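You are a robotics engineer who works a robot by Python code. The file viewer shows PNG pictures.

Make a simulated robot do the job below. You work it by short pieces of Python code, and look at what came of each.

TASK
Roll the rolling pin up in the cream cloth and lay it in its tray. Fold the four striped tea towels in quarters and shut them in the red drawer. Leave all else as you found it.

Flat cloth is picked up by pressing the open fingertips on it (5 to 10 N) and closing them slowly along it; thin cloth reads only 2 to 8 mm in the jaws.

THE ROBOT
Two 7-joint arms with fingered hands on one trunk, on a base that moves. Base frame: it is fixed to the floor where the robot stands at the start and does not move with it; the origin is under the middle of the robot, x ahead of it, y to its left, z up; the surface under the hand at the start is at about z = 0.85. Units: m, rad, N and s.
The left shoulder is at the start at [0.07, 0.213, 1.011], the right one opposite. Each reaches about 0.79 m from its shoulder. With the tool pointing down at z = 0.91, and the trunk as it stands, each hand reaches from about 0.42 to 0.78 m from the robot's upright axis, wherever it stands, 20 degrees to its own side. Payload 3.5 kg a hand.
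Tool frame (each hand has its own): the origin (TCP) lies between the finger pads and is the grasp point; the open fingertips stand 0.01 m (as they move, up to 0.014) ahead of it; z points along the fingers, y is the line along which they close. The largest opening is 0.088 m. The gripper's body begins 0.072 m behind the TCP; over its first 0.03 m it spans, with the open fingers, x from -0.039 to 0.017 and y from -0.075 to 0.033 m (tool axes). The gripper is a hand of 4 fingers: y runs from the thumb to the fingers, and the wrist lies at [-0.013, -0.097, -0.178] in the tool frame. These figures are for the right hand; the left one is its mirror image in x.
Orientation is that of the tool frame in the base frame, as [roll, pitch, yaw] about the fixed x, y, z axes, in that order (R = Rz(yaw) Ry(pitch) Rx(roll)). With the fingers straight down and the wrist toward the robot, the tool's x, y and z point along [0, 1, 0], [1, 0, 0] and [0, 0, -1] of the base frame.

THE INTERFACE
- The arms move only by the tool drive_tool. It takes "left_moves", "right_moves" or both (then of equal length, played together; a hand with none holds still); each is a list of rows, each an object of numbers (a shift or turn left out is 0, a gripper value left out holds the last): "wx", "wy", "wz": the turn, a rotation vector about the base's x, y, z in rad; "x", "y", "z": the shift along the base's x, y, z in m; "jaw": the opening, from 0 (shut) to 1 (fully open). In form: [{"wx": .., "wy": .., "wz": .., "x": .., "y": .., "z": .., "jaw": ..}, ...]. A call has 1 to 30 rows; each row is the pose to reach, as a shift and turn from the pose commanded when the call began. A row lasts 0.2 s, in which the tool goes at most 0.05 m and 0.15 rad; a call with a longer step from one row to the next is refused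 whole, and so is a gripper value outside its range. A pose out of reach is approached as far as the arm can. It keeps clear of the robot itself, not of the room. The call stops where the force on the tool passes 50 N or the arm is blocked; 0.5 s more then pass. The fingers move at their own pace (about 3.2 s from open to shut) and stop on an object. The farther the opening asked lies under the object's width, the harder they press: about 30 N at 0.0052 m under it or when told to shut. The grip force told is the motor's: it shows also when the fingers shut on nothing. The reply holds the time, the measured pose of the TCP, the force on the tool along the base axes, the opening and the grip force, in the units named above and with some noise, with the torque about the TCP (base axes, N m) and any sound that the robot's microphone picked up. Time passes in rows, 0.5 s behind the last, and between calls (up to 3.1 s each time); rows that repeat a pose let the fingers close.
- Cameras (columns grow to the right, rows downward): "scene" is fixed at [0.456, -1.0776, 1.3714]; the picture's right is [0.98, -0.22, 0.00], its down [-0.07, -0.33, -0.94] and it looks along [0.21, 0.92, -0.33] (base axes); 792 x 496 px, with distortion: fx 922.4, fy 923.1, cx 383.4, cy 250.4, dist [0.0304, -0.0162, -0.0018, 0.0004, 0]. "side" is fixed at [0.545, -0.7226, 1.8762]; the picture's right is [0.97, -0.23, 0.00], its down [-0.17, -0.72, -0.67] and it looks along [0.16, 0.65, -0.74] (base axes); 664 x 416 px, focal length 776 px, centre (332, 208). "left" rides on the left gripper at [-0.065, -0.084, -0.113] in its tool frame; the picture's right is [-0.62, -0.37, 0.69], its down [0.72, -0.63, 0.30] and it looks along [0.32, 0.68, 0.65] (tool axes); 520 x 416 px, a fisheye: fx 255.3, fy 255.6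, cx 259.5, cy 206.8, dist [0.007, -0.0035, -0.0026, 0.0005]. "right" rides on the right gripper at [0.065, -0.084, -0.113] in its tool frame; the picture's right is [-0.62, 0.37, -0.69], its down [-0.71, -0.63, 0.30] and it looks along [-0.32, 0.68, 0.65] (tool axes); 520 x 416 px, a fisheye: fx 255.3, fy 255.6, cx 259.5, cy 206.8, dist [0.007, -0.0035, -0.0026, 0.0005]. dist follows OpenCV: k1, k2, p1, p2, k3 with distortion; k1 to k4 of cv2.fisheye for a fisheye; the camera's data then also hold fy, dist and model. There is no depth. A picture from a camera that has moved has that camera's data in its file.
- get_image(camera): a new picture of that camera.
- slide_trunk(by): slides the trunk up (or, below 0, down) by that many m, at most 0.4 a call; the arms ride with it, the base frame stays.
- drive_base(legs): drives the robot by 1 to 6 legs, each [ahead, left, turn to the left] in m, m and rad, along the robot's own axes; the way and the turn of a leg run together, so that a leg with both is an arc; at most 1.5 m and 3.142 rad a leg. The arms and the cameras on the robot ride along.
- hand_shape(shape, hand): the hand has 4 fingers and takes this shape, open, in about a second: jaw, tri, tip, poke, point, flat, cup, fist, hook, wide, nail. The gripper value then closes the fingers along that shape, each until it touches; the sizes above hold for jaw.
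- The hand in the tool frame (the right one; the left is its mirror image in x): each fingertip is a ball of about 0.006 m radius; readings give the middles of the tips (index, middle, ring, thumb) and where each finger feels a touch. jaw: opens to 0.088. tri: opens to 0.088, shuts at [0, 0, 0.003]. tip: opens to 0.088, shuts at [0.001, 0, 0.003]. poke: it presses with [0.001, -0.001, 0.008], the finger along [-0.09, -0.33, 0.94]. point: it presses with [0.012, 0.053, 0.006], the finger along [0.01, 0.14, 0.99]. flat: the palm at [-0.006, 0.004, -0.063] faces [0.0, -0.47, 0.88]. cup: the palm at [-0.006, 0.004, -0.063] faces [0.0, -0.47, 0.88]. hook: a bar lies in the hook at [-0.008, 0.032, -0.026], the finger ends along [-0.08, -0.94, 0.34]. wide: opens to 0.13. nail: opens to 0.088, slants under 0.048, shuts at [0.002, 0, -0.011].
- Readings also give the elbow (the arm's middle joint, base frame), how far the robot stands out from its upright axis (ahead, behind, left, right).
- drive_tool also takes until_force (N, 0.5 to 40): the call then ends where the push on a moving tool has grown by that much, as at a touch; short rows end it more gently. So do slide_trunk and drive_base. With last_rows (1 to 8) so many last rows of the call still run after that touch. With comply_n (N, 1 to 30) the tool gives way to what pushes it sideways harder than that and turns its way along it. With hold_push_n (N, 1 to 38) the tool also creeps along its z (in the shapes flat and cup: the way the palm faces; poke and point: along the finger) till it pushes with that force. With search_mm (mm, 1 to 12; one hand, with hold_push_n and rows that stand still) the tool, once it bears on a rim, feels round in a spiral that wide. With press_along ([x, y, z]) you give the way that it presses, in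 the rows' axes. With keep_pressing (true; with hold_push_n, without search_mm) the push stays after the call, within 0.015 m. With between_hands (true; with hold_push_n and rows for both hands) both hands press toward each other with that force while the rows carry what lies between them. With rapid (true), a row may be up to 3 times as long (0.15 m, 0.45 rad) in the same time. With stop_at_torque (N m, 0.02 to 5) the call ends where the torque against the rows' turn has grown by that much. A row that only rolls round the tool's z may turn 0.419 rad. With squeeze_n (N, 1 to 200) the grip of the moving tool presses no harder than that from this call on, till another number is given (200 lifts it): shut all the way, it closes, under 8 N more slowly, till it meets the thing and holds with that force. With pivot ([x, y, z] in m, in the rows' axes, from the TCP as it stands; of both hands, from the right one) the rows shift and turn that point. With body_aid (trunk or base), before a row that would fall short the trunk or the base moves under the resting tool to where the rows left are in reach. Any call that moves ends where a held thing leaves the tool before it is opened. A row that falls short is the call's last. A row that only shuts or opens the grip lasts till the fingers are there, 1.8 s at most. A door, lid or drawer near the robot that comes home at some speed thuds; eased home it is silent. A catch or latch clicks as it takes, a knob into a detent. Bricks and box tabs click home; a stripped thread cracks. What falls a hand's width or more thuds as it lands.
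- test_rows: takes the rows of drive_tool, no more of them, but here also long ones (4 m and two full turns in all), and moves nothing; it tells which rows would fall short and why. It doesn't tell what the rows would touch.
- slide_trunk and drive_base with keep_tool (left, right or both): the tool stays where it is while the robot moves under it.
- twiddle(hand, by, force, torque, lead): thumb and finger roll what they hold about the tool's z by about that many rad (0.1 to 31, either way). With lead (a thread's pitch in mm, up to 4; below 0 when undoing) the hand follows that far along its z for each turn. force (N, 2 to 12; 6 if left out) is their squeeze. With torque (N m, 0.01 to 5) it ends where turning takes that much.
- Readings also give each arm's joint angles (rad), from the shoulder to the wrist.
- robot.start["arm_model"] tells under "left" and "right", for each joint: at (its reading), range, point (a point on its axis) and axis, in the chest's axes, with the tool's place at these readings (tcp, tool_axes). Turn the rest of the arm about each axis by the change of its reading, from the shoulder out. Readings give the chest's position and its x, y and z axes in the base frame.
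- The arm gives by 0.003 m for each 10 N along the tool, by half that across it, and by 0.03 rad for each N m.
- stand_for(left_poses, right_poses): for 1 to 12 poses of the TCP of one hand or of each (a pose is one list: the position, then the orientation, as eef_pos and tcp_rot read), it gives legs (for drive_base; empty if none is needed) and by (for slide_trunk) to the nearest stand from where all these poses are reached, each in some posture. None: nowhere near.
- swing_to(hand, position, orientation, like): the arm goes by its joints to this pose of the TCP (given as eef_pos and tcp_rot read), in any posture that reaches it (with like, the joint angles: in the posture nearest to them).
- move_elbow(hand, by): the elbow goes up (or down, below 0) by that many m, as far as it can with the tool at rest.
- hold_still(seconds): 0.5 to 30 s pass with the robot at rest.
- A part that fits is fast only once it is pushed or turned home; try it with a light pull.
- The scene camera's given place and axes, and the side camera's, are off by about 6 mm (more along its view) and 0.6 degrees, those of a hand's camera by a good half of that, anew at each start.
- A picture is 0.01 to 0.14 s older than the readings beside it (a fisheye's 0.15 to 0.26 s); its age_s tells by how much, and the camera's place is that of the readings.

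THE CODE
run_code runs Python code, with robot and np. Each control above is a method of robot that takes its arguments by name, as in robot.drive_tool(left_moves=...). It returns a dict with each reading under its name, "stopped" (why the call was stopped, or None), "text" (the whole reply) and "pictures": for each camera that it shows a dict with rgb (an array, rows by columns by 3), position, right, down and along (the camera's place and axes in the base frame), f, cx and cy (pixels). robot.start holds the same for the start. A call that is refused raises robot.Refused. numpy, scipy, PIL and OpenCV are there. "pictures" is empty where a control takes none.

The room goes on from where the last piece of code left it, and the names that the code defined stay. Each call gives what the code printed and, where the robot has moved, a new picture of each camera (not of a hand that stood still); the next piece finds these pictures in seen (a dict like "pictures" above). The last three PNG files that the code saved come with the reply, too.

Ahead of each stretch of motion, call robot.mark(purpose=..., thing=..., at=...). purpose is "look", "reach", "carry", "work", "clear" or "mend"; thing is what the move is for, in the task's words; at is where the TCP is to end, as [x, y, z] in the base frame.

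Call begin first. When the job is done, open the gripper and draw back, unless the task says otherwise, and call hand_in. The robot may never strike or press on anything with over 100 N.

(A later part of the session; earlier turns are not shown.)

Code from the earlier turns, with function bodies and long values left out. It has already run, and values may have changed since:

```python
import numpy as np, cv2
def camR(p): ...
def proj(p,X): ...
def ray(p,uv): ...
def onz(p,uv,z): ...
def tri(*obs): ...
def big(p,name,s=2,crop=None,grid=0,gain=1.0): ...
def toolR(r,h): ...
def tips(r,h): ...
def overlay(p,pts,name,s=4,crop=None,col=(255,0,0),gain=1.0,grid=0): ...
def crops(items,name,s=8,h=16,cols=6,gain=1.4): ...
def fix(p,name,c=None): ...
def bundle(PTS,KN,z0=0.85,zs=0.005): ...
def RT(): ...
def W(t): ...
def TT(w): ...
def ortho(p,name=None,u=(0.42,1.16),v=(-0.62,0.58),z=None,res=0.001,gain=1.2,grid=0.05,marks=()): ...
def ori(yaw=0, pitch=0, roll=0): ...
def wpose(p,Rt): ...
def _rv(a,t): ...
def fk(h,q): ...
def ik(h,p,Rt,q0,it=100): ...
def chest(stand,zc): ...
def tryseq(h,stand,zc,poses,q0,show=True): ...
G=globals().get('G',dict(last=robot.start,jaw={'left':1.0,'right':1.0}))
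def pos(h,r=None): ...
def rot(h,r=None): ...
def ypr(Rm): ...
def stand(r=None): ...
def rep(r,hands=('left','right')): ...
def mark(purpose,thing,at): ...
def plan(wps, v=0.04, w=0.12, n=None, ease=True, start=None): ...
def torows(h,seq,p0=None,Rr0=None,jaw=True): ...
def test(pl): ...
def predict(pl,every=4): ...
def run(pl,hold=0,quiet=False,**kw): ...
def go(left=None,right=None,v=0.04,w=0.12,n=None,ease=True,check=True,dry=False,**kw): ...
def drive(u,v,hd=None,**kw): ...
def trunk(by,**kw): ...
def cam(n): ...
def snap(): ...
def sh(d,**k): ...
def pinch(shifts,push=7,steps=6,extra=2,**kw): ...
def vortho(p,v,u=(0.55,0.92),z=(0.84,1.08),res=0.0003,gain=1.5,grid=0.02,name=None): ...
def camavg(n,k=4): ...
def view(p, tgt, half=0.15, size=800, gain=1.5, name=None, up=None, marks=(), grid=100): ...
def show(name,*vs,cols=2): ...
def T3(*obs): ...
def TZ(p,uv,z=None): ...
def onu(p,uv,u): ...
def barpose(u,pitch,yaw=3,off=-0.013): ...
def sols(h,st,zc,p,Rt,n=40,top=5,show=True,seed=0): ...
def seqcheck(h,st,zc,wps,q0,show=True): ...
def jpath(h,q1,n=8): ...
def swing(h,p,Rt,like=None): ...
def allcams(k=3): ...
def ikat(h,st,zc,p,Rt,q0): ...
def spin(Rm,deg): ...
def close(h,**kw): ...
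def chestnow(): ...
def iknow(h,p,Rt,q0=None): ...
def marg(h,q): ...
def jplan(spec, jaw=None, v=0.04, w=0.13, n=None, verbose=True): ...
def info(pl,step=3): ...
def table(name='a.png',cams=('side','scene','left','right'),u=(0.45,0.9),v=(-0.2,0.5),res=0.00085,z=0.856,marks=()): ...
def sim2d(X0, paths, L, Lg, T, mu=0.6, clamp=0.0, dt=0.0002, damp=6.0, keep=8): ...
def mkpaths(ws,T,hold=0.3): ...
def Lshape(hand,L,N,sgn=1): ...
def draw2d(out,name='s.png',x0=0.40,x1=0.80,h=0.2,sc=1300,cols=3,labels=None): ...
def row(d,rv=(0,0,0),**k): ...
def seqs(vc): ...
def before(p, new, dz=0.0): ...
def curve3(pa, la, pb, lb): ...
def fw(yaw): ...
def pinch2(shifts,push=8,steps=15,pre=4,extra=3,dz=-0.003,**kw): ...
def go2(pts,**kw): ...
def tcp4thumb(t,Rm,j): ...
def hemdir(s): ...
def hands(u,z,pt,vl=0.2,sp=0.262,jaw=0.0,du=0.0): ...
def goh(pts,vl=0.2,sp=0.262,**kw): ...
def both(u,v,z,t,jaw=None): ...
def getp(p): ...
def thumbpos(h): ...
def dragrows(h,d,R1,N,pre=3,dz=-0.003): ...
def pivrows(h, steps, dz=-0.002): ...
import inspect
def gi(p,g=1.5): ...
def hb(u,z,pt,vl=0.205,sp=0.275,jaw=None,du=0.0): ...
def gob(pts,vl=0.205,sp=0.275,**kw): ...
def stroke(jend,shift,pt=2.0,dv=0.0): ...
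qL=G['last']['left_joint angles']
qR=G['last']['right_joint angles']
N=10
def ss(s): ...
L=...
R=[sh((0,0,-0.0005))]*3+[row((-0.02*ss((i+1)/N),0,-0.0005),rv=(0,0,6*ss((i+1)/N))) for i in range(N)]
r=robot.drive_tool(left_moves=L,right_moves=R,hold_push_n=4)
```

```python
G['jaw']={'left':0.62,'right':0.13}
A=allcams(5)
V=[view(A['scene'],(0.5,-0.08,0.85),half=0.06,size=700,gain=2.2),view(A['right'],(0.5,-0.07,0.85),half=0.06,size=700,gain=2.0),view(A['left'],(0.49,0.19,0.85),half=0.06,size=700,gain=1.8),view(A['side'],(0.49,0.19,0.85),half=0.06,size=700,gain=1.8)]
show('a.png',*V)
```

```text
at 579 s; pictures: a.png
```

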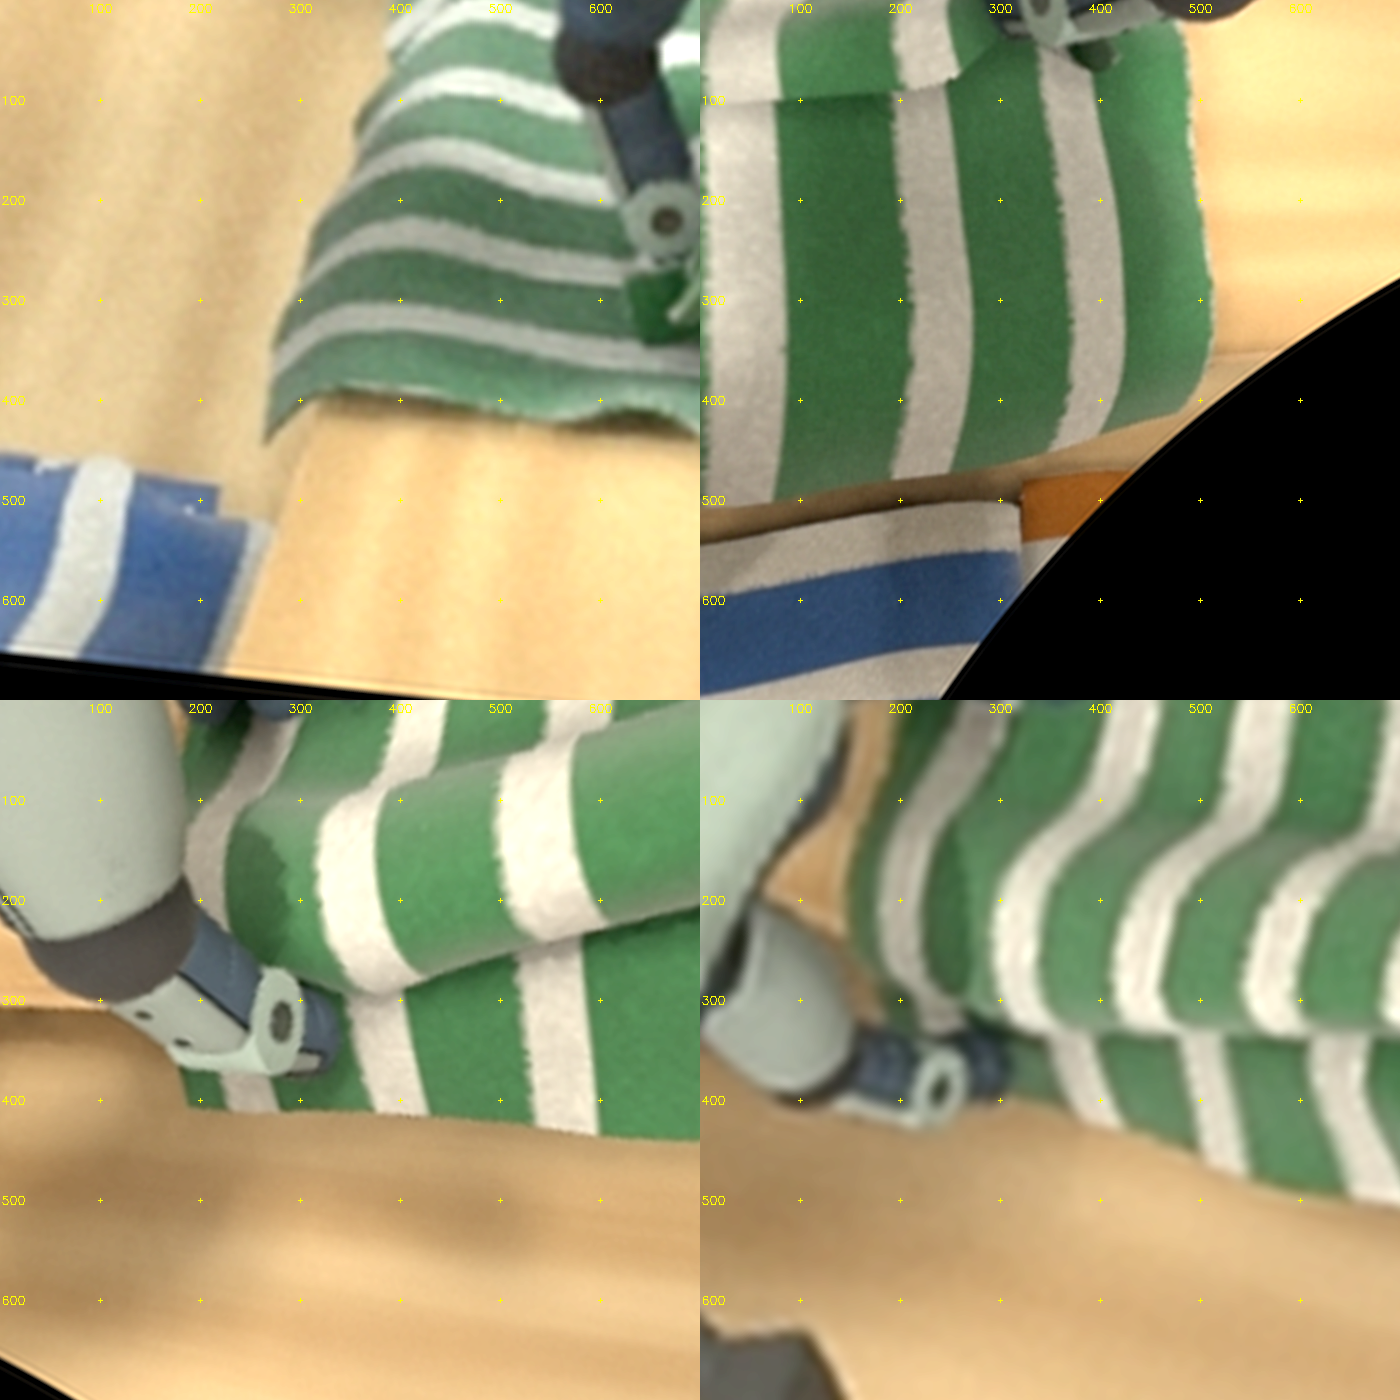

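```python
print('R corner',T3((V[0],(265,445)),(V[1],(485,412))))
print('R #11',T3((V[0],(273,372)),(V[1],(378,443))))
print('R #10',T3((V[0],(303,280)),(V[1],(220,477))))
print('L #2',T3((V[2],(402,413)),(V[3],(402,425))))
print('L #3',T3((V[2],(567,432)),(V[3],(535,470))))
print('edge R',TZ(V[1],(540,352),0.853),TZ(V[0],(290,480),0.853),'edge L',TZ(V[2],(30,305),0.853),TZ(V[3],(100,200),0.853))
print('corner L z0.842',TZ(V[2],(187,407),0.842))
```

```text
R corner (array([ 0.4881, -0.1014,  0.8424]), [0.0012, 0.0012])
R #11 (array([ 0.4848, -0.077 ,  0.8423]), [0.0012, 0.0012])
R #10 (array([ 0.4835, -0.0465,  0.8434]), [0.002, 0.002])
L #2 (array([0.4798, 0.1803, 0.8451]), [0.0008, 0.0008])
L #3 (array([0.4789, 0.1531, 0.8419]), [0.001, 0.001])
edge R [ 0.4966 -0.1086  0.853 ] [ 0.4989 -0.1286  0.853 ] edge L [0.4957 0.2619 0.853 ] [0.5028 0.2482 0.853 ]
corner L z0.842 [0.4787 0.2274 0.842 ]
at 579 s; pictures: none, as the robot has not moved
```

```python
mark('mend','green striped tea towel',(0.562,-0.067,0.863))
L=[sh((-0.004*(i+1)/3,0,0)) for i in range(3)]; R=[sh((-0.009*(i+1)/3,0,0),jaw=0.13) for i in range(3)]
r=robot.drive_tool(left_moves=L,right_moves=R); rep(r); print(r['stopped'])
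mark('clear','green striped tea towel',(0.56,-0.067,0.93))
L=[sh((0,0,z),jaw=j) for z,j in ((0.003,0.62),(0.006,0.62),(0.012,0.6),(0.024,0.58),(0.042,0.55),(0.06,0.5))]
R=[sh((0,0,z),jaw=j) for z,j in ((0.003,0.2),(0.006,0.3),(0.012,0.38),(0.024,0.45),(0.042,0.5),(0.06,0.5))]
r=robot.drive_tool(left_moves=L,right_moves=R); rep(r); print(r['stopped'])
G['jaw']={'left':0.5,'right':0.5}
A=allcams(2)
table('b.png',u=(0.42,0.80),v=(-0.16,0.30),res=0.00066)
```

```text
t=579.7 stopped: None | stand [ 0.032 -0.119  7.876] zc 1.153
   * left joints allow a turn about the tool's z of : [4.189, -1.92]
   * right joints allow a turn about the tool's z of : [1.047, -2.967]
   left [0.5185 0.1932 0.8689] ypr [ 7.8 -5.9  0.1] w 0.0545 g 0.0 F [ 0.6 -0.8  1.7] elb [0.26 0.3  1.25] q [ 2.09  0.69  0.64  1.87  0.65  0.26 -0.52]
   right [ 0.5636 -0.0675  0.8631] ypr [5.9 2.3 0.1] w 0.0109 g 0.0 F [0.6 1.1 5.1] elb [ 0.4  -0.26  1.25] q [ 1.98 -0.01  0.81  1.72  0.87  0.38  0.17]
None
t=581.7 stopped: None | stand [ 0.032 -0.119  7.876] zc 1.153
   * left joints allow a turn about the tool's z of : [4.189, -1.92]
   * right joints allow a turn about the tool's z of : [0.873, -4.014]
   left [0.5182 0.1935 0.9286] ypr [ 7.9 -6.   0. ] w 0.0439 g 0.0 F [ 0.  -1.   0.6] elb [0.24 0.3  1.28] q [ 2.26  0.7   0.66  1.91  0.75  0.14 -0.48]
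   right [ 0.5627 -0.0669  0.9212] ypr [6.  2.2 0. ] w 0.0422 g 0.1 F [-1.   0.7 -0.6] elb [ 0.39 -0.27  1.29] q [2.12 0.03 0.87 1.78 0.92 0.26 0.17]
None
at 582 s; pictures: scene, right, left, side, b.png
```

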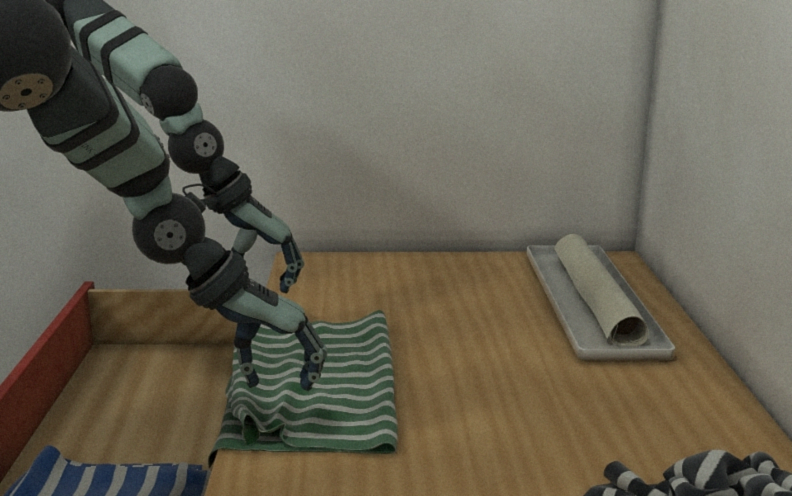

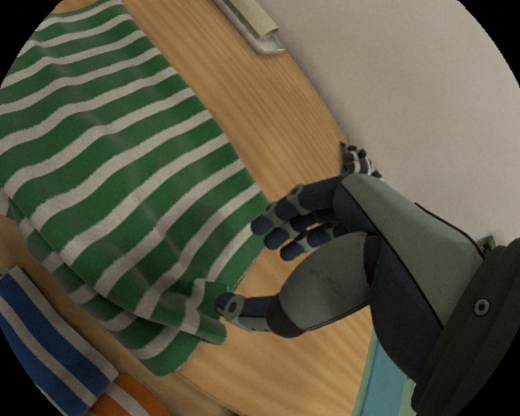

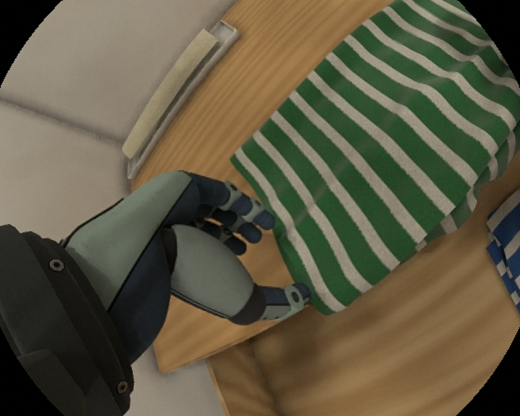

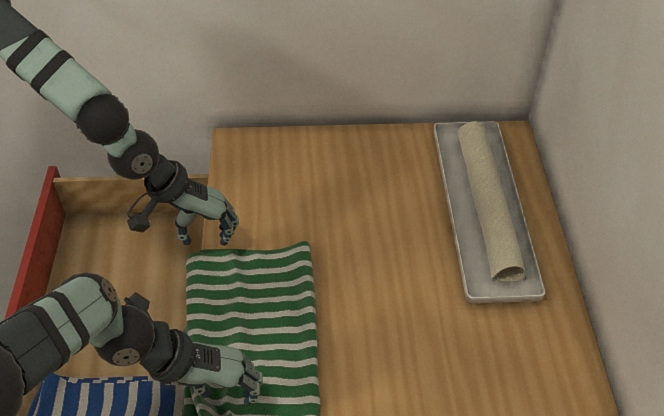

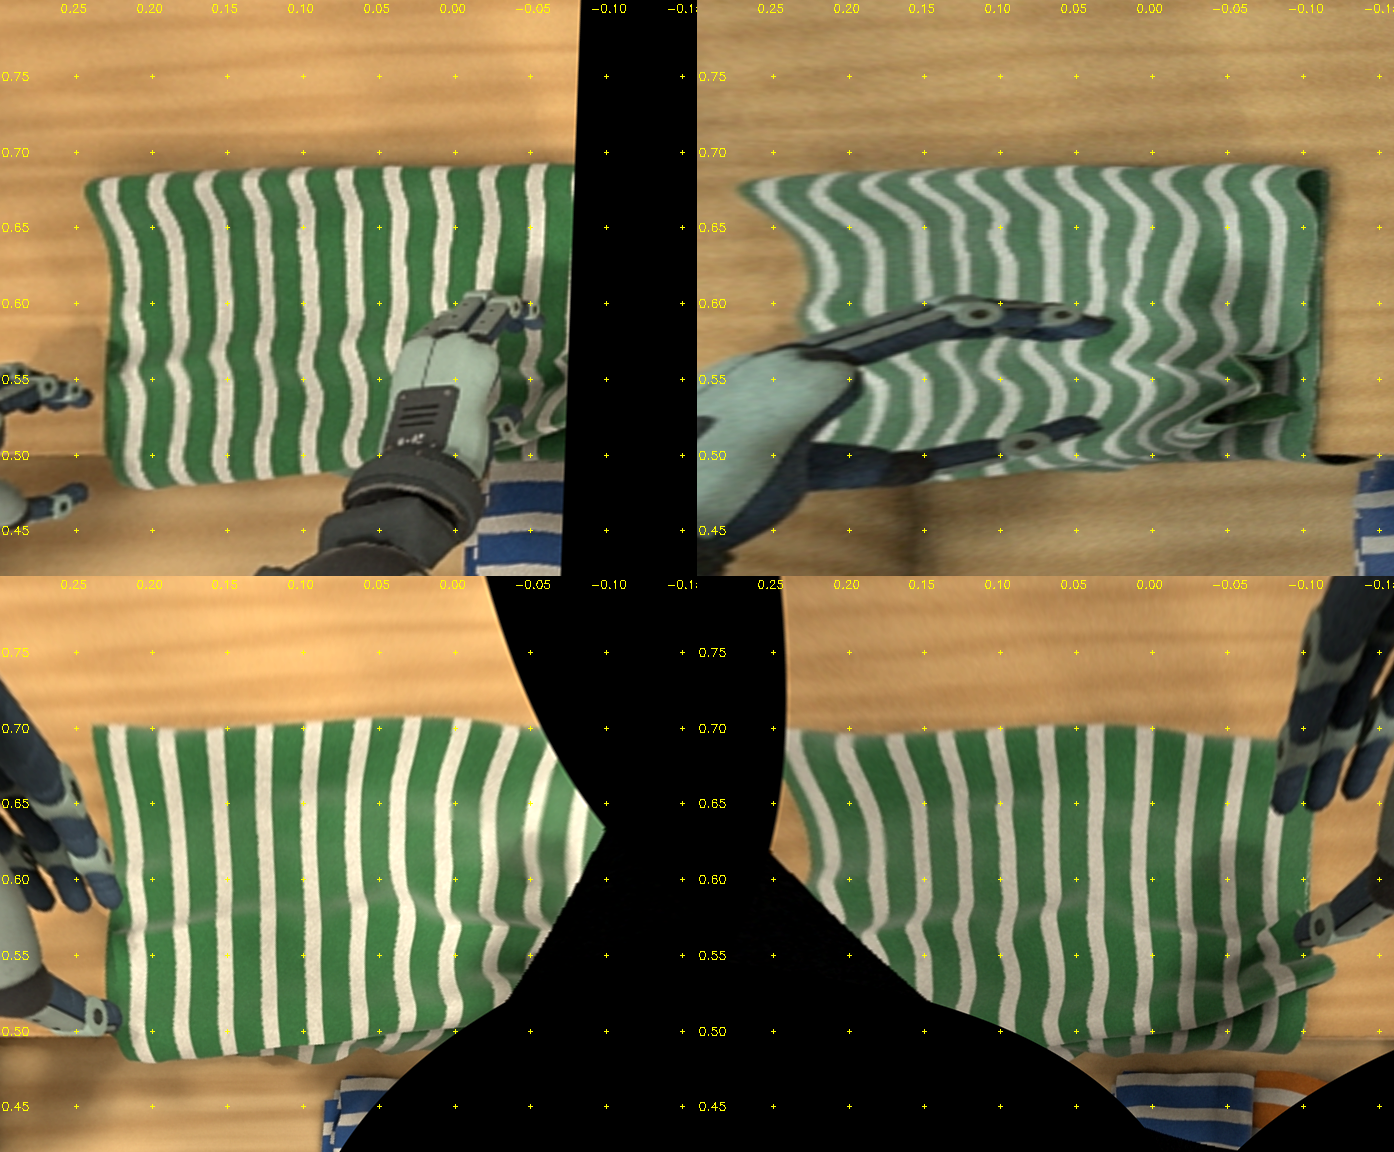

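```python
mark('reach','green striped tea towel',(0.44,0.2,0.9))
drive(-0.08,0.03,0)
r=go(left=[((0.445,0.205,0.885),ori(0,42,0),0.5)],right=[((0.445,-0.07,0.885),ori(0,42,0),0.5)],v=0.025,w=0.13)
A=allcams(4)
V=[view(A['left'],(0.49,0.15,0.84),half=0.1,size=700,gain=1.8),view(A['right'],(0.49,-0.02,0.84),half=0.1,size=700,gain=1.8),view(A['scene'],(0.5,-0.05,0.85),half=0.08,size=700,gain=2.2),view(A['side'],(0.49,0.1,0.85),half=0.15,size=700,gain=1.8)]
show('a.png',*V)
```

```text
t=583.9 stopped: None | stand [-0.08   0.027  0.427] zc 1.153
   left [0.4423 0.2733 0.9284] ypr [-0.  -5.9 -0.1] w 0.0442 g 0.0 F [-0.5 -0.8  0.6] elb [0.18 0.42 1.28] q [ 2.26  0.7   0.66  1.92  0.75  0.14 -0.48]
   right [0.4505 0.0093 0.9217] ypr [-1.8  2.2 -0.1] w 0.0422 g 0.1 F [-0.5  1.  -0.4] elb [ 0.25 -0.17  1.29] q [2.12 0.03 0.87 1.78 0.92 0.27 0.18]
NOT RUN ['right hand would fall short: row 7, 8 (row 7: joint 2, 5 at its end (1 is at the shoulder); short by 0.006 m and 0.035 rad; another posture of the arm reaches the last pose; with body_aid the robot looks for a place from which the rows are in reach)']
Traceback (most recent call last):
  File "code284", line 3, in <module>
    r=go(left=[((0.445,0.205,0.885),ori(0,42,0),0.5)],right=[((0.445,-0.07,0.885),ori(0,42,0),0.5)],v=0.025,w=0.13)
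RuntimeError: short
at 584 s; pictures: scene, right, left, side
```

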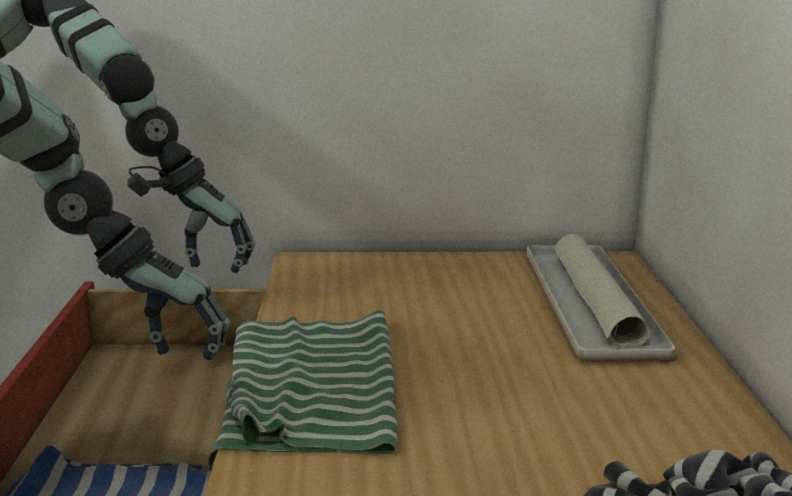

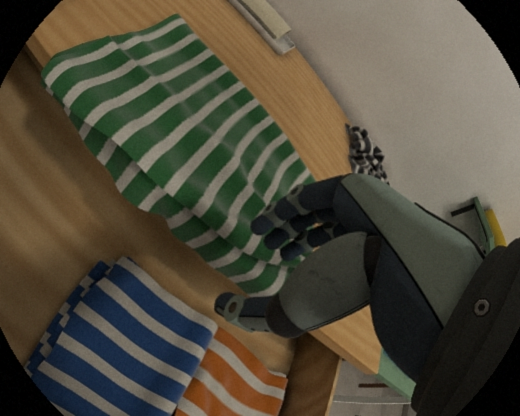

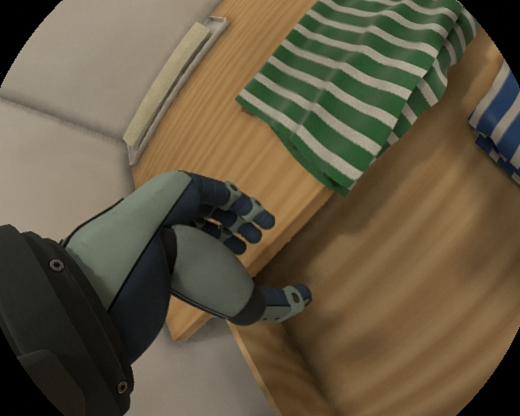

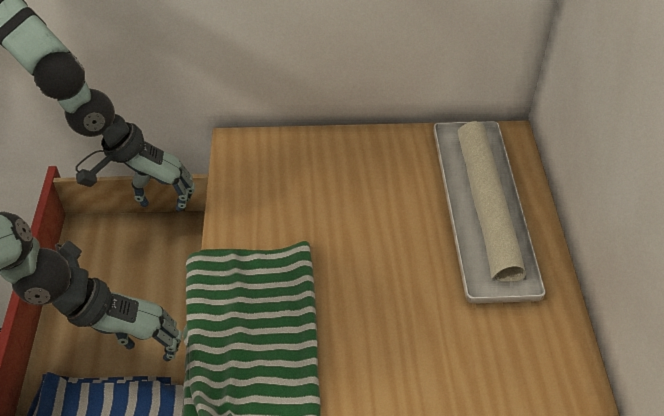

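```python
A=allcams(6)
V=[view(A['left'],(0.5,0.19,0.845),half=0.06,size=700,gain=2.0),view(A['right'],(0.5,0.0,0.845),half=0.11,size=700,gain=2.0),view(A['right'],(0.5,0.16,0.845),half=0.08,size=700,gain=2.0),view(A['scene'],(0.52,-0.07,0.85),half=0.07,size=700,gain=2.2)]
show('a.png',*V)
```

```text
at 584 s; pictures: a.png
```

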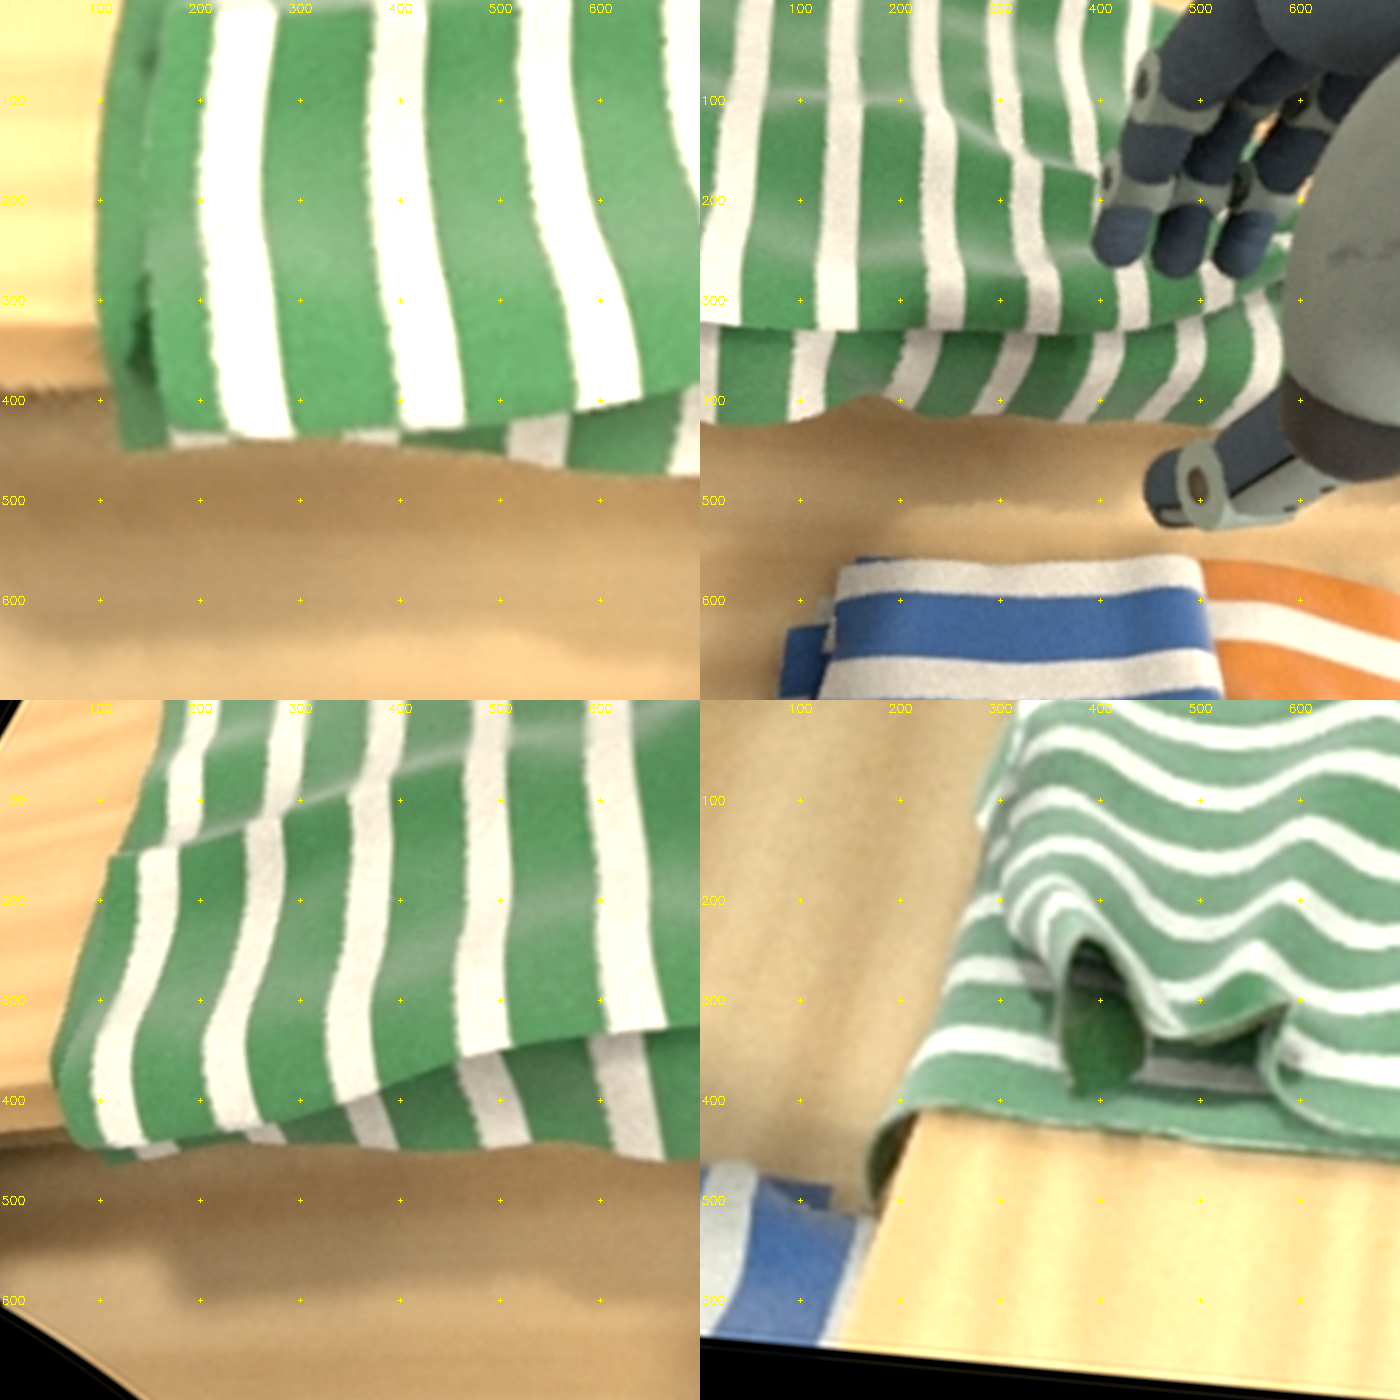

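```python
def ray(p,uv):
    a=np.array(TZ(p,uv,0.80)); b=np.array(TZ(p,uv,0.86)); return a,b-a
def TV(p,uv,v):
    a,d=ray(p,uv); return np.round(a+d*(v-a[1])/d[1],4)
def TU(p,uv,u):
    a,d=ray(p,uv); return np.round(a+d*(u-a[0])/d[0],4)
for n,uv in dict(crest=(385,230),front=(357,300),corner=(385,395),back=(445,340),valley=(480,335),ridge2=(590,300),z2=(570,370),low_edge=(218,405),low_bulge=(165,470),low_end=(175,512)).items():
    print(n,TV(V[3],uv,-0.10))
print('top#1',T3((V[0],(257,437)),(V[2],(122,445))))
print('top#2',T3((V[0],(432,427)),(V[2],(240,428))))
print('top#3',T3((V[0],(610,405)),(V[2],(360,395))))
print('low#1',T3((V[0],(200,447)),(V[2],(158,455))))
print('low#2',T3((V[0],(372,443)),(V[2],(270,443))))
print('low#3',T3((V[0],(537,465)),(V[2],(378,450))))
```

```text
Traceback (most recent call last):
  File "code286", line 2, in ray
    a=np.array(TZ(p,uv,0.80)); b=np.array(TZ(p,uv,0.86)); return a,b-a
               ~~^^^^^^^^^^^
  File "code286", line 2, in ray
    a=np.array(TZ(p,uv,0.80)); b=np.array(TZ(p,uv,0.86)); return a,b-a
               ~~^^^^^^^^^^^
  File "code286", line 2, in ray
    a=np.array(TZ(p,uv,0.80)); b=np.array(TZ(p,uv,0.86)); return a,b-a
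               ~~^^^^^^^^^^^
RecursionError: maximum recursion depth exceeded
at 584 s; pictures: none, as the robot has not moved
```

```python
import types,dis
users=[k for k,f in globals().items() if isinstance(f,types.FunctionType) and ('ray' in f.__code__.co_names or any(isinstance(c,types.CodeType) and 'ray' in c.co_names for c in f.__code__.co_consts))]
print(users)
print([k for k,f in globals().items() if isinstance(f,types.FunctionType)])
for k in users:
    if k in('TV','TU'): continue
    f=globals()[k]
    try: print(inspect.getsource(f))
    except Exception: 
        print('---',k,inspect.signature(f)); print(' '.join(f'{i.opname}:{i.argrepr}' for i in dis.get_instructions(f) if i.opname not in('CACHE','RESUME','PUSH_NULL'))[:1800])
print({k:(np.shape(v) if k=='rgb' else v) for k,v in A['left'].items()})
print({k:(np.shape(v) if k=='rgb' else v) for k,v in A['scene'].items()})
print({k:(np.shape(v) if k=='rgb' else v) for k,v in V[0].items()})
```

```text
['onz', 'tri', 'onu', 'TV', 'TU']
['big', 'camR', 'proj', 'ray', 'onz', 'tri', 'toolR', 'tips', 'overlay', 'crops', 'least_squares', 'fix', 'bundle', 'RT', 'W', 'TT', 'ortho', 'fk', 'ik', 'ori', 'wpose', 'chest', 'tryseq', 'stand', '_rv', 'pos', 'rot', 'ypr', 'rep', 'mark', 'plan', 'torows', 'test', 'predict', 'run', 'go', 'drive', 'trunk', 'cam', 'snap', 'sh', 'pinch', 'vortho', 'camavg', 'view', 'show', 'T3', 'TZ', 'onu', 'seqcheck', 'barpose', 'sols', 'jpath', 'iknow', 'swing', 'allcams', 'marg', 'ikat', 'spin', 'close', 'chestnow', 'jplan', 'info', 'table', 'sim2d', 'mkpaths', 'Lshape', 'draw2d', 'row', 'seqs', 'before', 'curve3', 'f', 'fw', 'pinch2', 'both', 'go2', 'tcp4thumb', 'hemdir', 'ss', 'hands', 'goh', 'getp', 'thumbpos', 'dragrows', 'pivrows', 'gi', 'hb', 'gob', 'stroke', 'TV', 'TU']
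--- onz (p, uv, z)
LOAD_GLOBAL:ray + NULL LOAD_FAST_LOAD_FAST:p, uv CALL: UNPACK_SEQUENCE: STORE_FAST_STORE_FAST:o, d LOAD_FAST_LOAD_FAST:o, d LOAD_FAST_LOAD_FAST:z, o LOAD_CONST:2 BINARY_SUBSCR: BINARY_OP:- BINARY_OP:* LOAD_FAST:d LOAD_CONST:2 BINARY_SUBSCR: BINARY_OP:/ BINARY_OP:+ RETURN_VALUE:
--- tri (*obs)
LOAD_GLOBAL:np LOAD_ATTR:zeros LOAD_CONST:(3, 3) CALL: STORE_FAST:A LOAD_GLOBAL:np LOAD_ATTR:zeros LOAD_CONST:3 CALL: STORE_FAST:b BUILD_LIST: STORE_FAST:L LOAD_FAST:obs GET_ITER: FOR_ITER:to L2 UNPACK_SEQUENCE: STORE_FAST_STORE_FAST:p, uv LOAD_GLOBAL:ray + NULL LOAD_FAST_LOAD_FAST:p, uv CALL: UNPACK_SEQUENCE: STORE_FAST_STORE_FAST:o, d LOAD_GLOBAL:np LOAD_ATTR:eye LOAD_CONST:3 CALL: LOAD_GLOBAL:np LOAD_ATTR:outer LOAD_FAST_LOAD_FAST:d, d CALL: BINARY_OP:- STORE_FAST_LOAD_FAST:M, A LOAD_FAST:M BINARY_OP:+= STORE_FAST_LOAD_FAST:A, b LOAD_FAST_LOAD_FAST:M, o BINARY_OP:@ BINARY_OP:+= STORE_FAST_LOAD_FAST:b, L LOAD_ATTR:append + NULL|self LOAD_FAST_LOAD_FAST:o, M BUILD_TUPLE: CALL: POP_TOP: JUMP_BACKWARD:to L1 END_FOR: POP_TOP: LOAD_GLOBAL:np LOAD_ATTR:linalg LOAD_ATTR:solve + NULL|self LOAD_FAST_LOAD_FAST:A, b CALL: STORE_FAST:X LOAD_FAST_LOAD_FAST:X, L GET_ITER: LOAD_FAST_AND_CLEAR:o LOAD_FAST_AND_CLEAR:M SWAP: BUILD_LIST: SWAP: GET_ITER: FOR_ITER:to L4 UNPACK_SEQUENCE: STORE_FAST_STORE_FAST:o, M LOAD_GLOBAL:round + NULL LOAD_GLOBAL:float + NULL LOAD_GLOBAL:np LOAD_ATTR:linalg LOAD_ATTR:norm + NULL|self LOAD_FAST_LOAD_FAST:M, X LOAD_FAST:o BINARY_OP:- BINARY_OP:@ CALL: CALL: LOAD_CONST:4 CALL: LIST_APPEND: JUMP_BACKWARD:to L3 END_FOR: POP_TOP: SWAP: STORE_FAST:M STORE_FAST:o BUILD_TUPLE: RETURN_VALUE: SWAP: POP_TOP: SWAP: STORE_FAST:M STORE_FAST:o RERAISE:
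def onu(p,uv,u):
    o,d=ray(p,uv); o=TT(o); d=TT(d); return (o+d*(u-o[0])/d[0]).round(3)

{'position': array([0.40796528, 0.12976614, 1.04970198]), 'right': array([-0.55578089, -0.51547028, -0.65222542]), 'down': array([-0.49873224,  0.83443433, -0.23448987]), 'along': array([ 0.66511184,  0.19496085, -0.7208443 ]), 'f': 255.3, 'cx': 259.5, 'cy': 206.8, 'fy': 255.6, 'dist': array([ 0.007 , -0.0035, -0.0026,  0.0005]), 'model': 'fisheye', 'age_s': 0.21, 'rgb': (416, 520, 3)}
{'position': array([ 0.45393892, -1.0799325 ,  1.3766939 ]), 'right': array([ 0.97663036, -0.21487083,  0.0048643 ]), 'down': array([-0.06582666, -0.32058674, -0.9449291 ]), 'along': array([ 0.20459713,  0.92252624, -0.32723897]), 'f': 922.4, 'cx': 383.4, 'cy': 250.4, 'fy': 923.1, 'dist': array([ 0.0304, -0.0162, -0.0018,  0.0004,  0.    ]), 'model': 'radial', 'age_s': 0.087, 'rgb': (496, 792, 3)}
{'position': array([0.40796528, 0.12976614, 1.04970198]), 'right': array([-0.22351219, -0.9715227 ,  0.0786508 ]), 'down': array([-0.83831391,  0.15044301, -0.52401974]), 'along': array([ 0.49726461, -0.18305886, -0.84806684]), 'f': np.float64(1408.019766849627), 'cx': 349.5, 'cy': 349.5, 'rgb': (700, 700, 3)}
at 584 s; pictures: none, as the robot has not moved
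```

```python
import cv2
def ray(p,uv):
    K=np.array([[p['f'],0,p['cx']],[0,p.get('fy',p['f']),p['cy']],[0,0,1.0]]); q=np.array(uv,float).reshape(1,1,2)
    if p.get('model')=='fisheye':
        x=(q[0,0,0]-K[0,2])/K[0,0]; y=(q[0,0,1]-K[1,2])/K[1,1]; td=np.hypot(x,y); t=td; k=p['dist']
        for _ in range(20): t=td/(1+k[0]*t**2+k[1]*t**4+k[2]*t**6+k[3]*t**8)
        c=np.array([x/max(td,1e-9)*np.sin(t),y/max(td,1e-9)*np.sin(t),np.cos(t)])
    else:
        n=cv2.undistortPoints(q,K,np.array(p.get('dist',np.zeros(5)),float))[0,0]; c=np.array([n[0],n[1],1.0])
    d=c[0]*np.array(p['right'])+c[1]*np.array(p['down'])+c[2]*np.array(p['along'])
    return np.array(p['position'],float),d/np.linalg.norm(d)
for n in A:
    o,d=ray(A[n],(120,330)); print(n,np.round(proj(A[n],o+0.4*d),2))
def onv(p,uv,v):
    o,d=ray(p,uv); o=TT(o); d=TT(d); return (o+d*(v-o[1])/d[1]).round(4)
for n,uv in dict(crest=(385,230),front=(357,300),corner=(385,395),back=(445,340),valley=(480,335),ridge2=(590,300),z2=(570,370),low_edge=(218,405),low_bulge=(165,470),low_end=(175,512)).items():
    print(n,onv(V[3],uv,-0.10))
print('top#1',T3((V[0],(257,437)),(V[2],(122,445))))
print('top#2',T3((V[0],(432,427)),(V[2],(240,428))))
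print('top#3',T3((V[0],(610,405)),(V[2],(360,395))))
print('low#1',T3((V[0],(200,447)),(V[2],(158,455))))
print('low#2',T3((V[0],(372,443)),(V[2],(270,443))))
print('low#3',T3((V[0],(537,465)),(V[2],(378,450))))
```

```text
scene [120. 330.]
side [120. 330.]
left [120. 330.]
right [120. 330.]
crest [ 0.5316 -0.1     0.8946]
front [ 0.5262 -0.1     0.8788]
corner [ 0.5317 -0.1     0.858 ]
back [ 0.5434 -0.1     0.8714]
valley [ 0.5501 -0.1     0.8731]
ridge2 [ 0.5712 -0.1     0.8827]
z2 [ 0.5677 -0.1     0.867 ]
low_edge [ 0.4987 -0.1     0.8527]
low_bulge [ 0.4879 -0.1     0.8368]
low_end [ 0.4898 -0.1     0.8272]
top#1 (array([0.474 , 0.206 , 0.8581]), [0.0016, 0.0016])
top#2 (array([0.4771, 0.1786, 0.8561]), [0.0018, 0.0018])
top#3 (array([0.4803, 0.1504, 0.8589]), [0.0015, 0.0015])
low#1 (array([0.4868, 0.2154, 0.8301]), [0.0015, 0.0015])
low#2 (array([0.4884, 0.1852, 0.8291]), [0.0017, 0.0017])
low#3 (array([0.4834, 0.1564, 0.8309]), [0.0019, 0.0019])
at 584 s; pictures: none, as the robot has not moved
```

```python
mark('mend','green striped tea towel',(0.525,-0.08,0.915))
r=go(right=[((0.495,-0.05,0.928),ori(10,0,0),0.45),((0.525,-0.08,0.915),ori(16,-3,0),0.42)],v=0.025)
A=allcams(4)
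V=[view(A['right'],(0.53,-0.07,0.88),half=0.06,size=700,gain=2.0),view(A['scene'],(0.53,-0.08,0.88),half=0.06,size=700,gain=2.2),view(A['left'],(0.53,-0.03,0.87),half=0.1,size=700,gain=2.0),view(A['side'],(0.53,-0.02,0.87),half=0.08,size=700,gain=2.0)]
show('a.png',*V)
```

```text
t=586.2 stopped: None | stand [-0.08   0.027  0.313] zc 1.152
   * right joints allow a turn about the tool's z of : [1.396, -1.571]
   right [ 0.527  -0.0796  0.9149] ypr [16.  -3.   0.2] w 0.037 g 0.2 F [-1.1  1.2 -0.5] elb [ 0.25 -0.25  1.27] q [ 2.07  0.29  0.68  1.52  0.51 -0.01 -0.55]
at 586 s; pictures: scene, right, side, a.png
```

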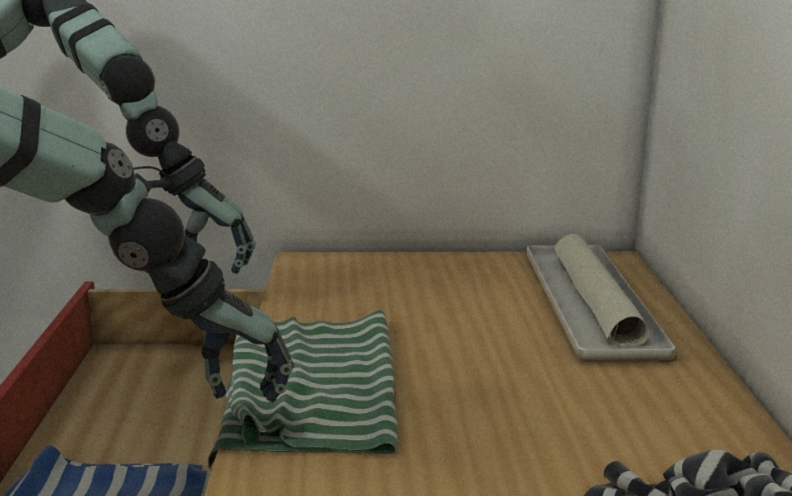

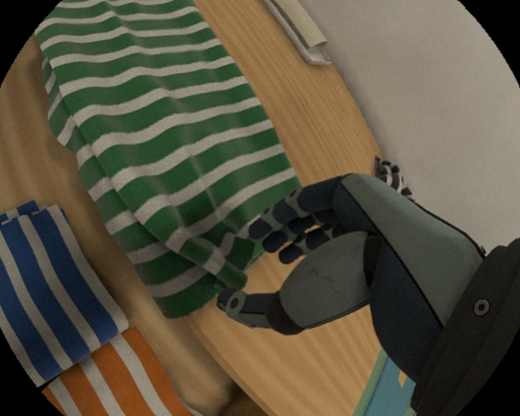

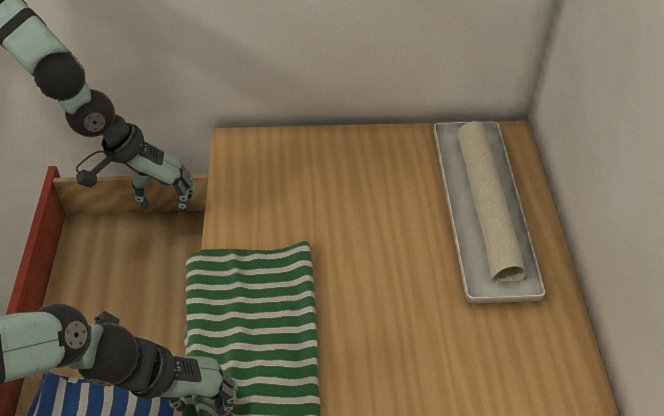

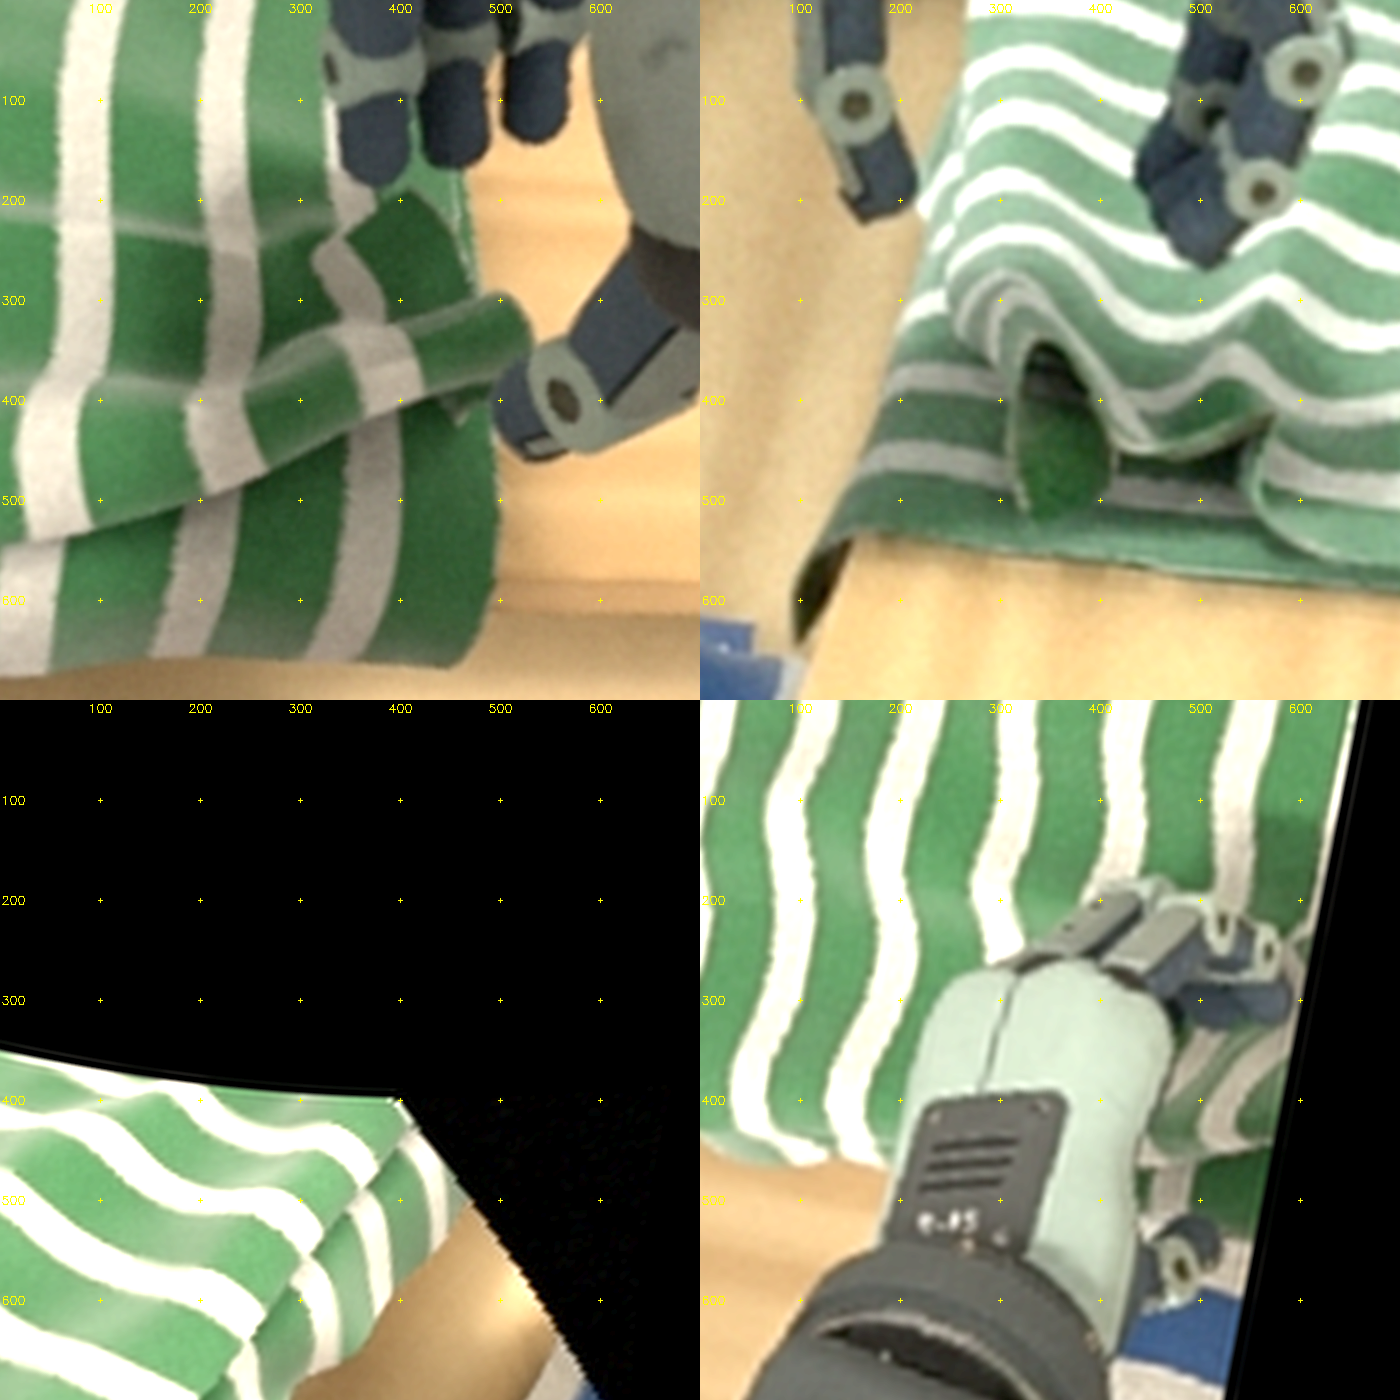

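```python
print('crest edge',T3((V[0],(518,302)),(V[1],(345,340))))
print('corner',T3((V[0],(458,425)),(V[1],(338,520))))
print('ridge2',T3((V[0],(413,190)),(V[1],(572,415))))
print('crest11',T3((V[0],(382,350)),(V[1],(312,283))))
print('thumb',thumbpos('right'),T3((V[0],(525,415)),(V[1],(185,190))))
```

```text
crest edge (array([ 0.5327, -0.0971,  0.8919]), [0.001, 0.001])
corner (array([ 0.5298, -0.0963,  0.8552]), [0.0007, 0.0007])
ridge2 (array([ 0.57  , -0.0865,  0.8747]), [0.0009, 0.0009])
crest11 (array([ 0.5234, -0.0734,  0.8895]), [0.001, 0.001])
thumb [ 0.5030272  -0.08640725  0.91320628] (array([ 0.5024, -0.0863,  0.9117]), [0.0006, 0.0006])
at 586 s; pictures: none, as the robot has not moved
```

```python
mark('mend','green striped tea towel',(0.527,-0.074,0.878))
r=go(right=[((0.527,-0.075,0.895),ori(20,-3,0),0.42),((0.526,-0.074,0.878),ori(20,-3,0),0.33)],v=0.014)
close('right')
mark('mend','green striped tea towel',(0.503,-0.078,0.888))
r=go(right=[((0.52,-0.075,0.889),ori(14,-10,0),None),((0.504,-0.078,0.889),ori(4,-24,0),None)],v=0.008,w=0.08)
A=allcams(3)
V=[view(A['right'],(0.51,-0.05,0.87),half=0.08,size=700,gain=2.0),view(A['scene'],(0.53,-0.08,0.87),half=0.07,size=700,gain=2.2),view(A['left'],(0.5,0.1,0.86),half=0.13,size=700,gain=1.6),view(A['side'],(0.57,0.05,0.86),half=0.18,size=700,gain=1.6)]
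show('a.png',*V)
```

```text
t=587.5 stopped: None | stand [-0.08   0.027  0.313] zc 1.152
   * right joints allow a turn about the tool's z of : [1.396, -1.396]
   right [ 0.5262 -0.0739  0.8783] ypr [19.8 -2.8 -0. ] w 0.0248 g 0.1 F [-1.   1.  -0.3] elb [ 0.26 -0.25  1.25] q [ 1.99  0.28  0.65  1.49  0.43  0.02 -0.62]
t=590.3 stopped: None | stand [-0.08   0.027  0.313] zc 1.152
   * left_mean force : [-0.41, -0.25, 0.43]
   * right_mean force : [-0.76, 1.02, -0.27]
   * right joints allow a turn about the tool's z of : [1.396, -1.396]
   right [ 0.5262 -0.0739  0.8784] ypr [19.8 -2.8 -0. ] w 0.0 g 29.6 F [-0.9  0.5  0. ] elb [ 0.26 -0.25  1.25] q [ 1.99  0.28  0.65  1.49  0.43  0.02 -0.62]
[[0.005, 0.0061, 0.0047], [-0.0096, 0.0027, 0.0059], [-0.022, -0.0022, -0.0001], [0.001, -0.0063, 0.0038]]
t=592.9 stopped: None | stand [-0.08   0.027  0.313] zc 1.152
   * right joints allow a turn about the tool's z of : [0.698, -1.222]
   right [ 0.5036 -0.0779  0.8893] ypr [  4.3 -24.2  -0.1] w 0.0 g 30.3 F [-1.1  1.  -0.4] elb [ 0.27 -0.19  1.24] q [ 1.96  0.09  0.66  1.19  0.74 -0.46 -0.42]
at 593 s; pictures: scene, right, side, a.png
```

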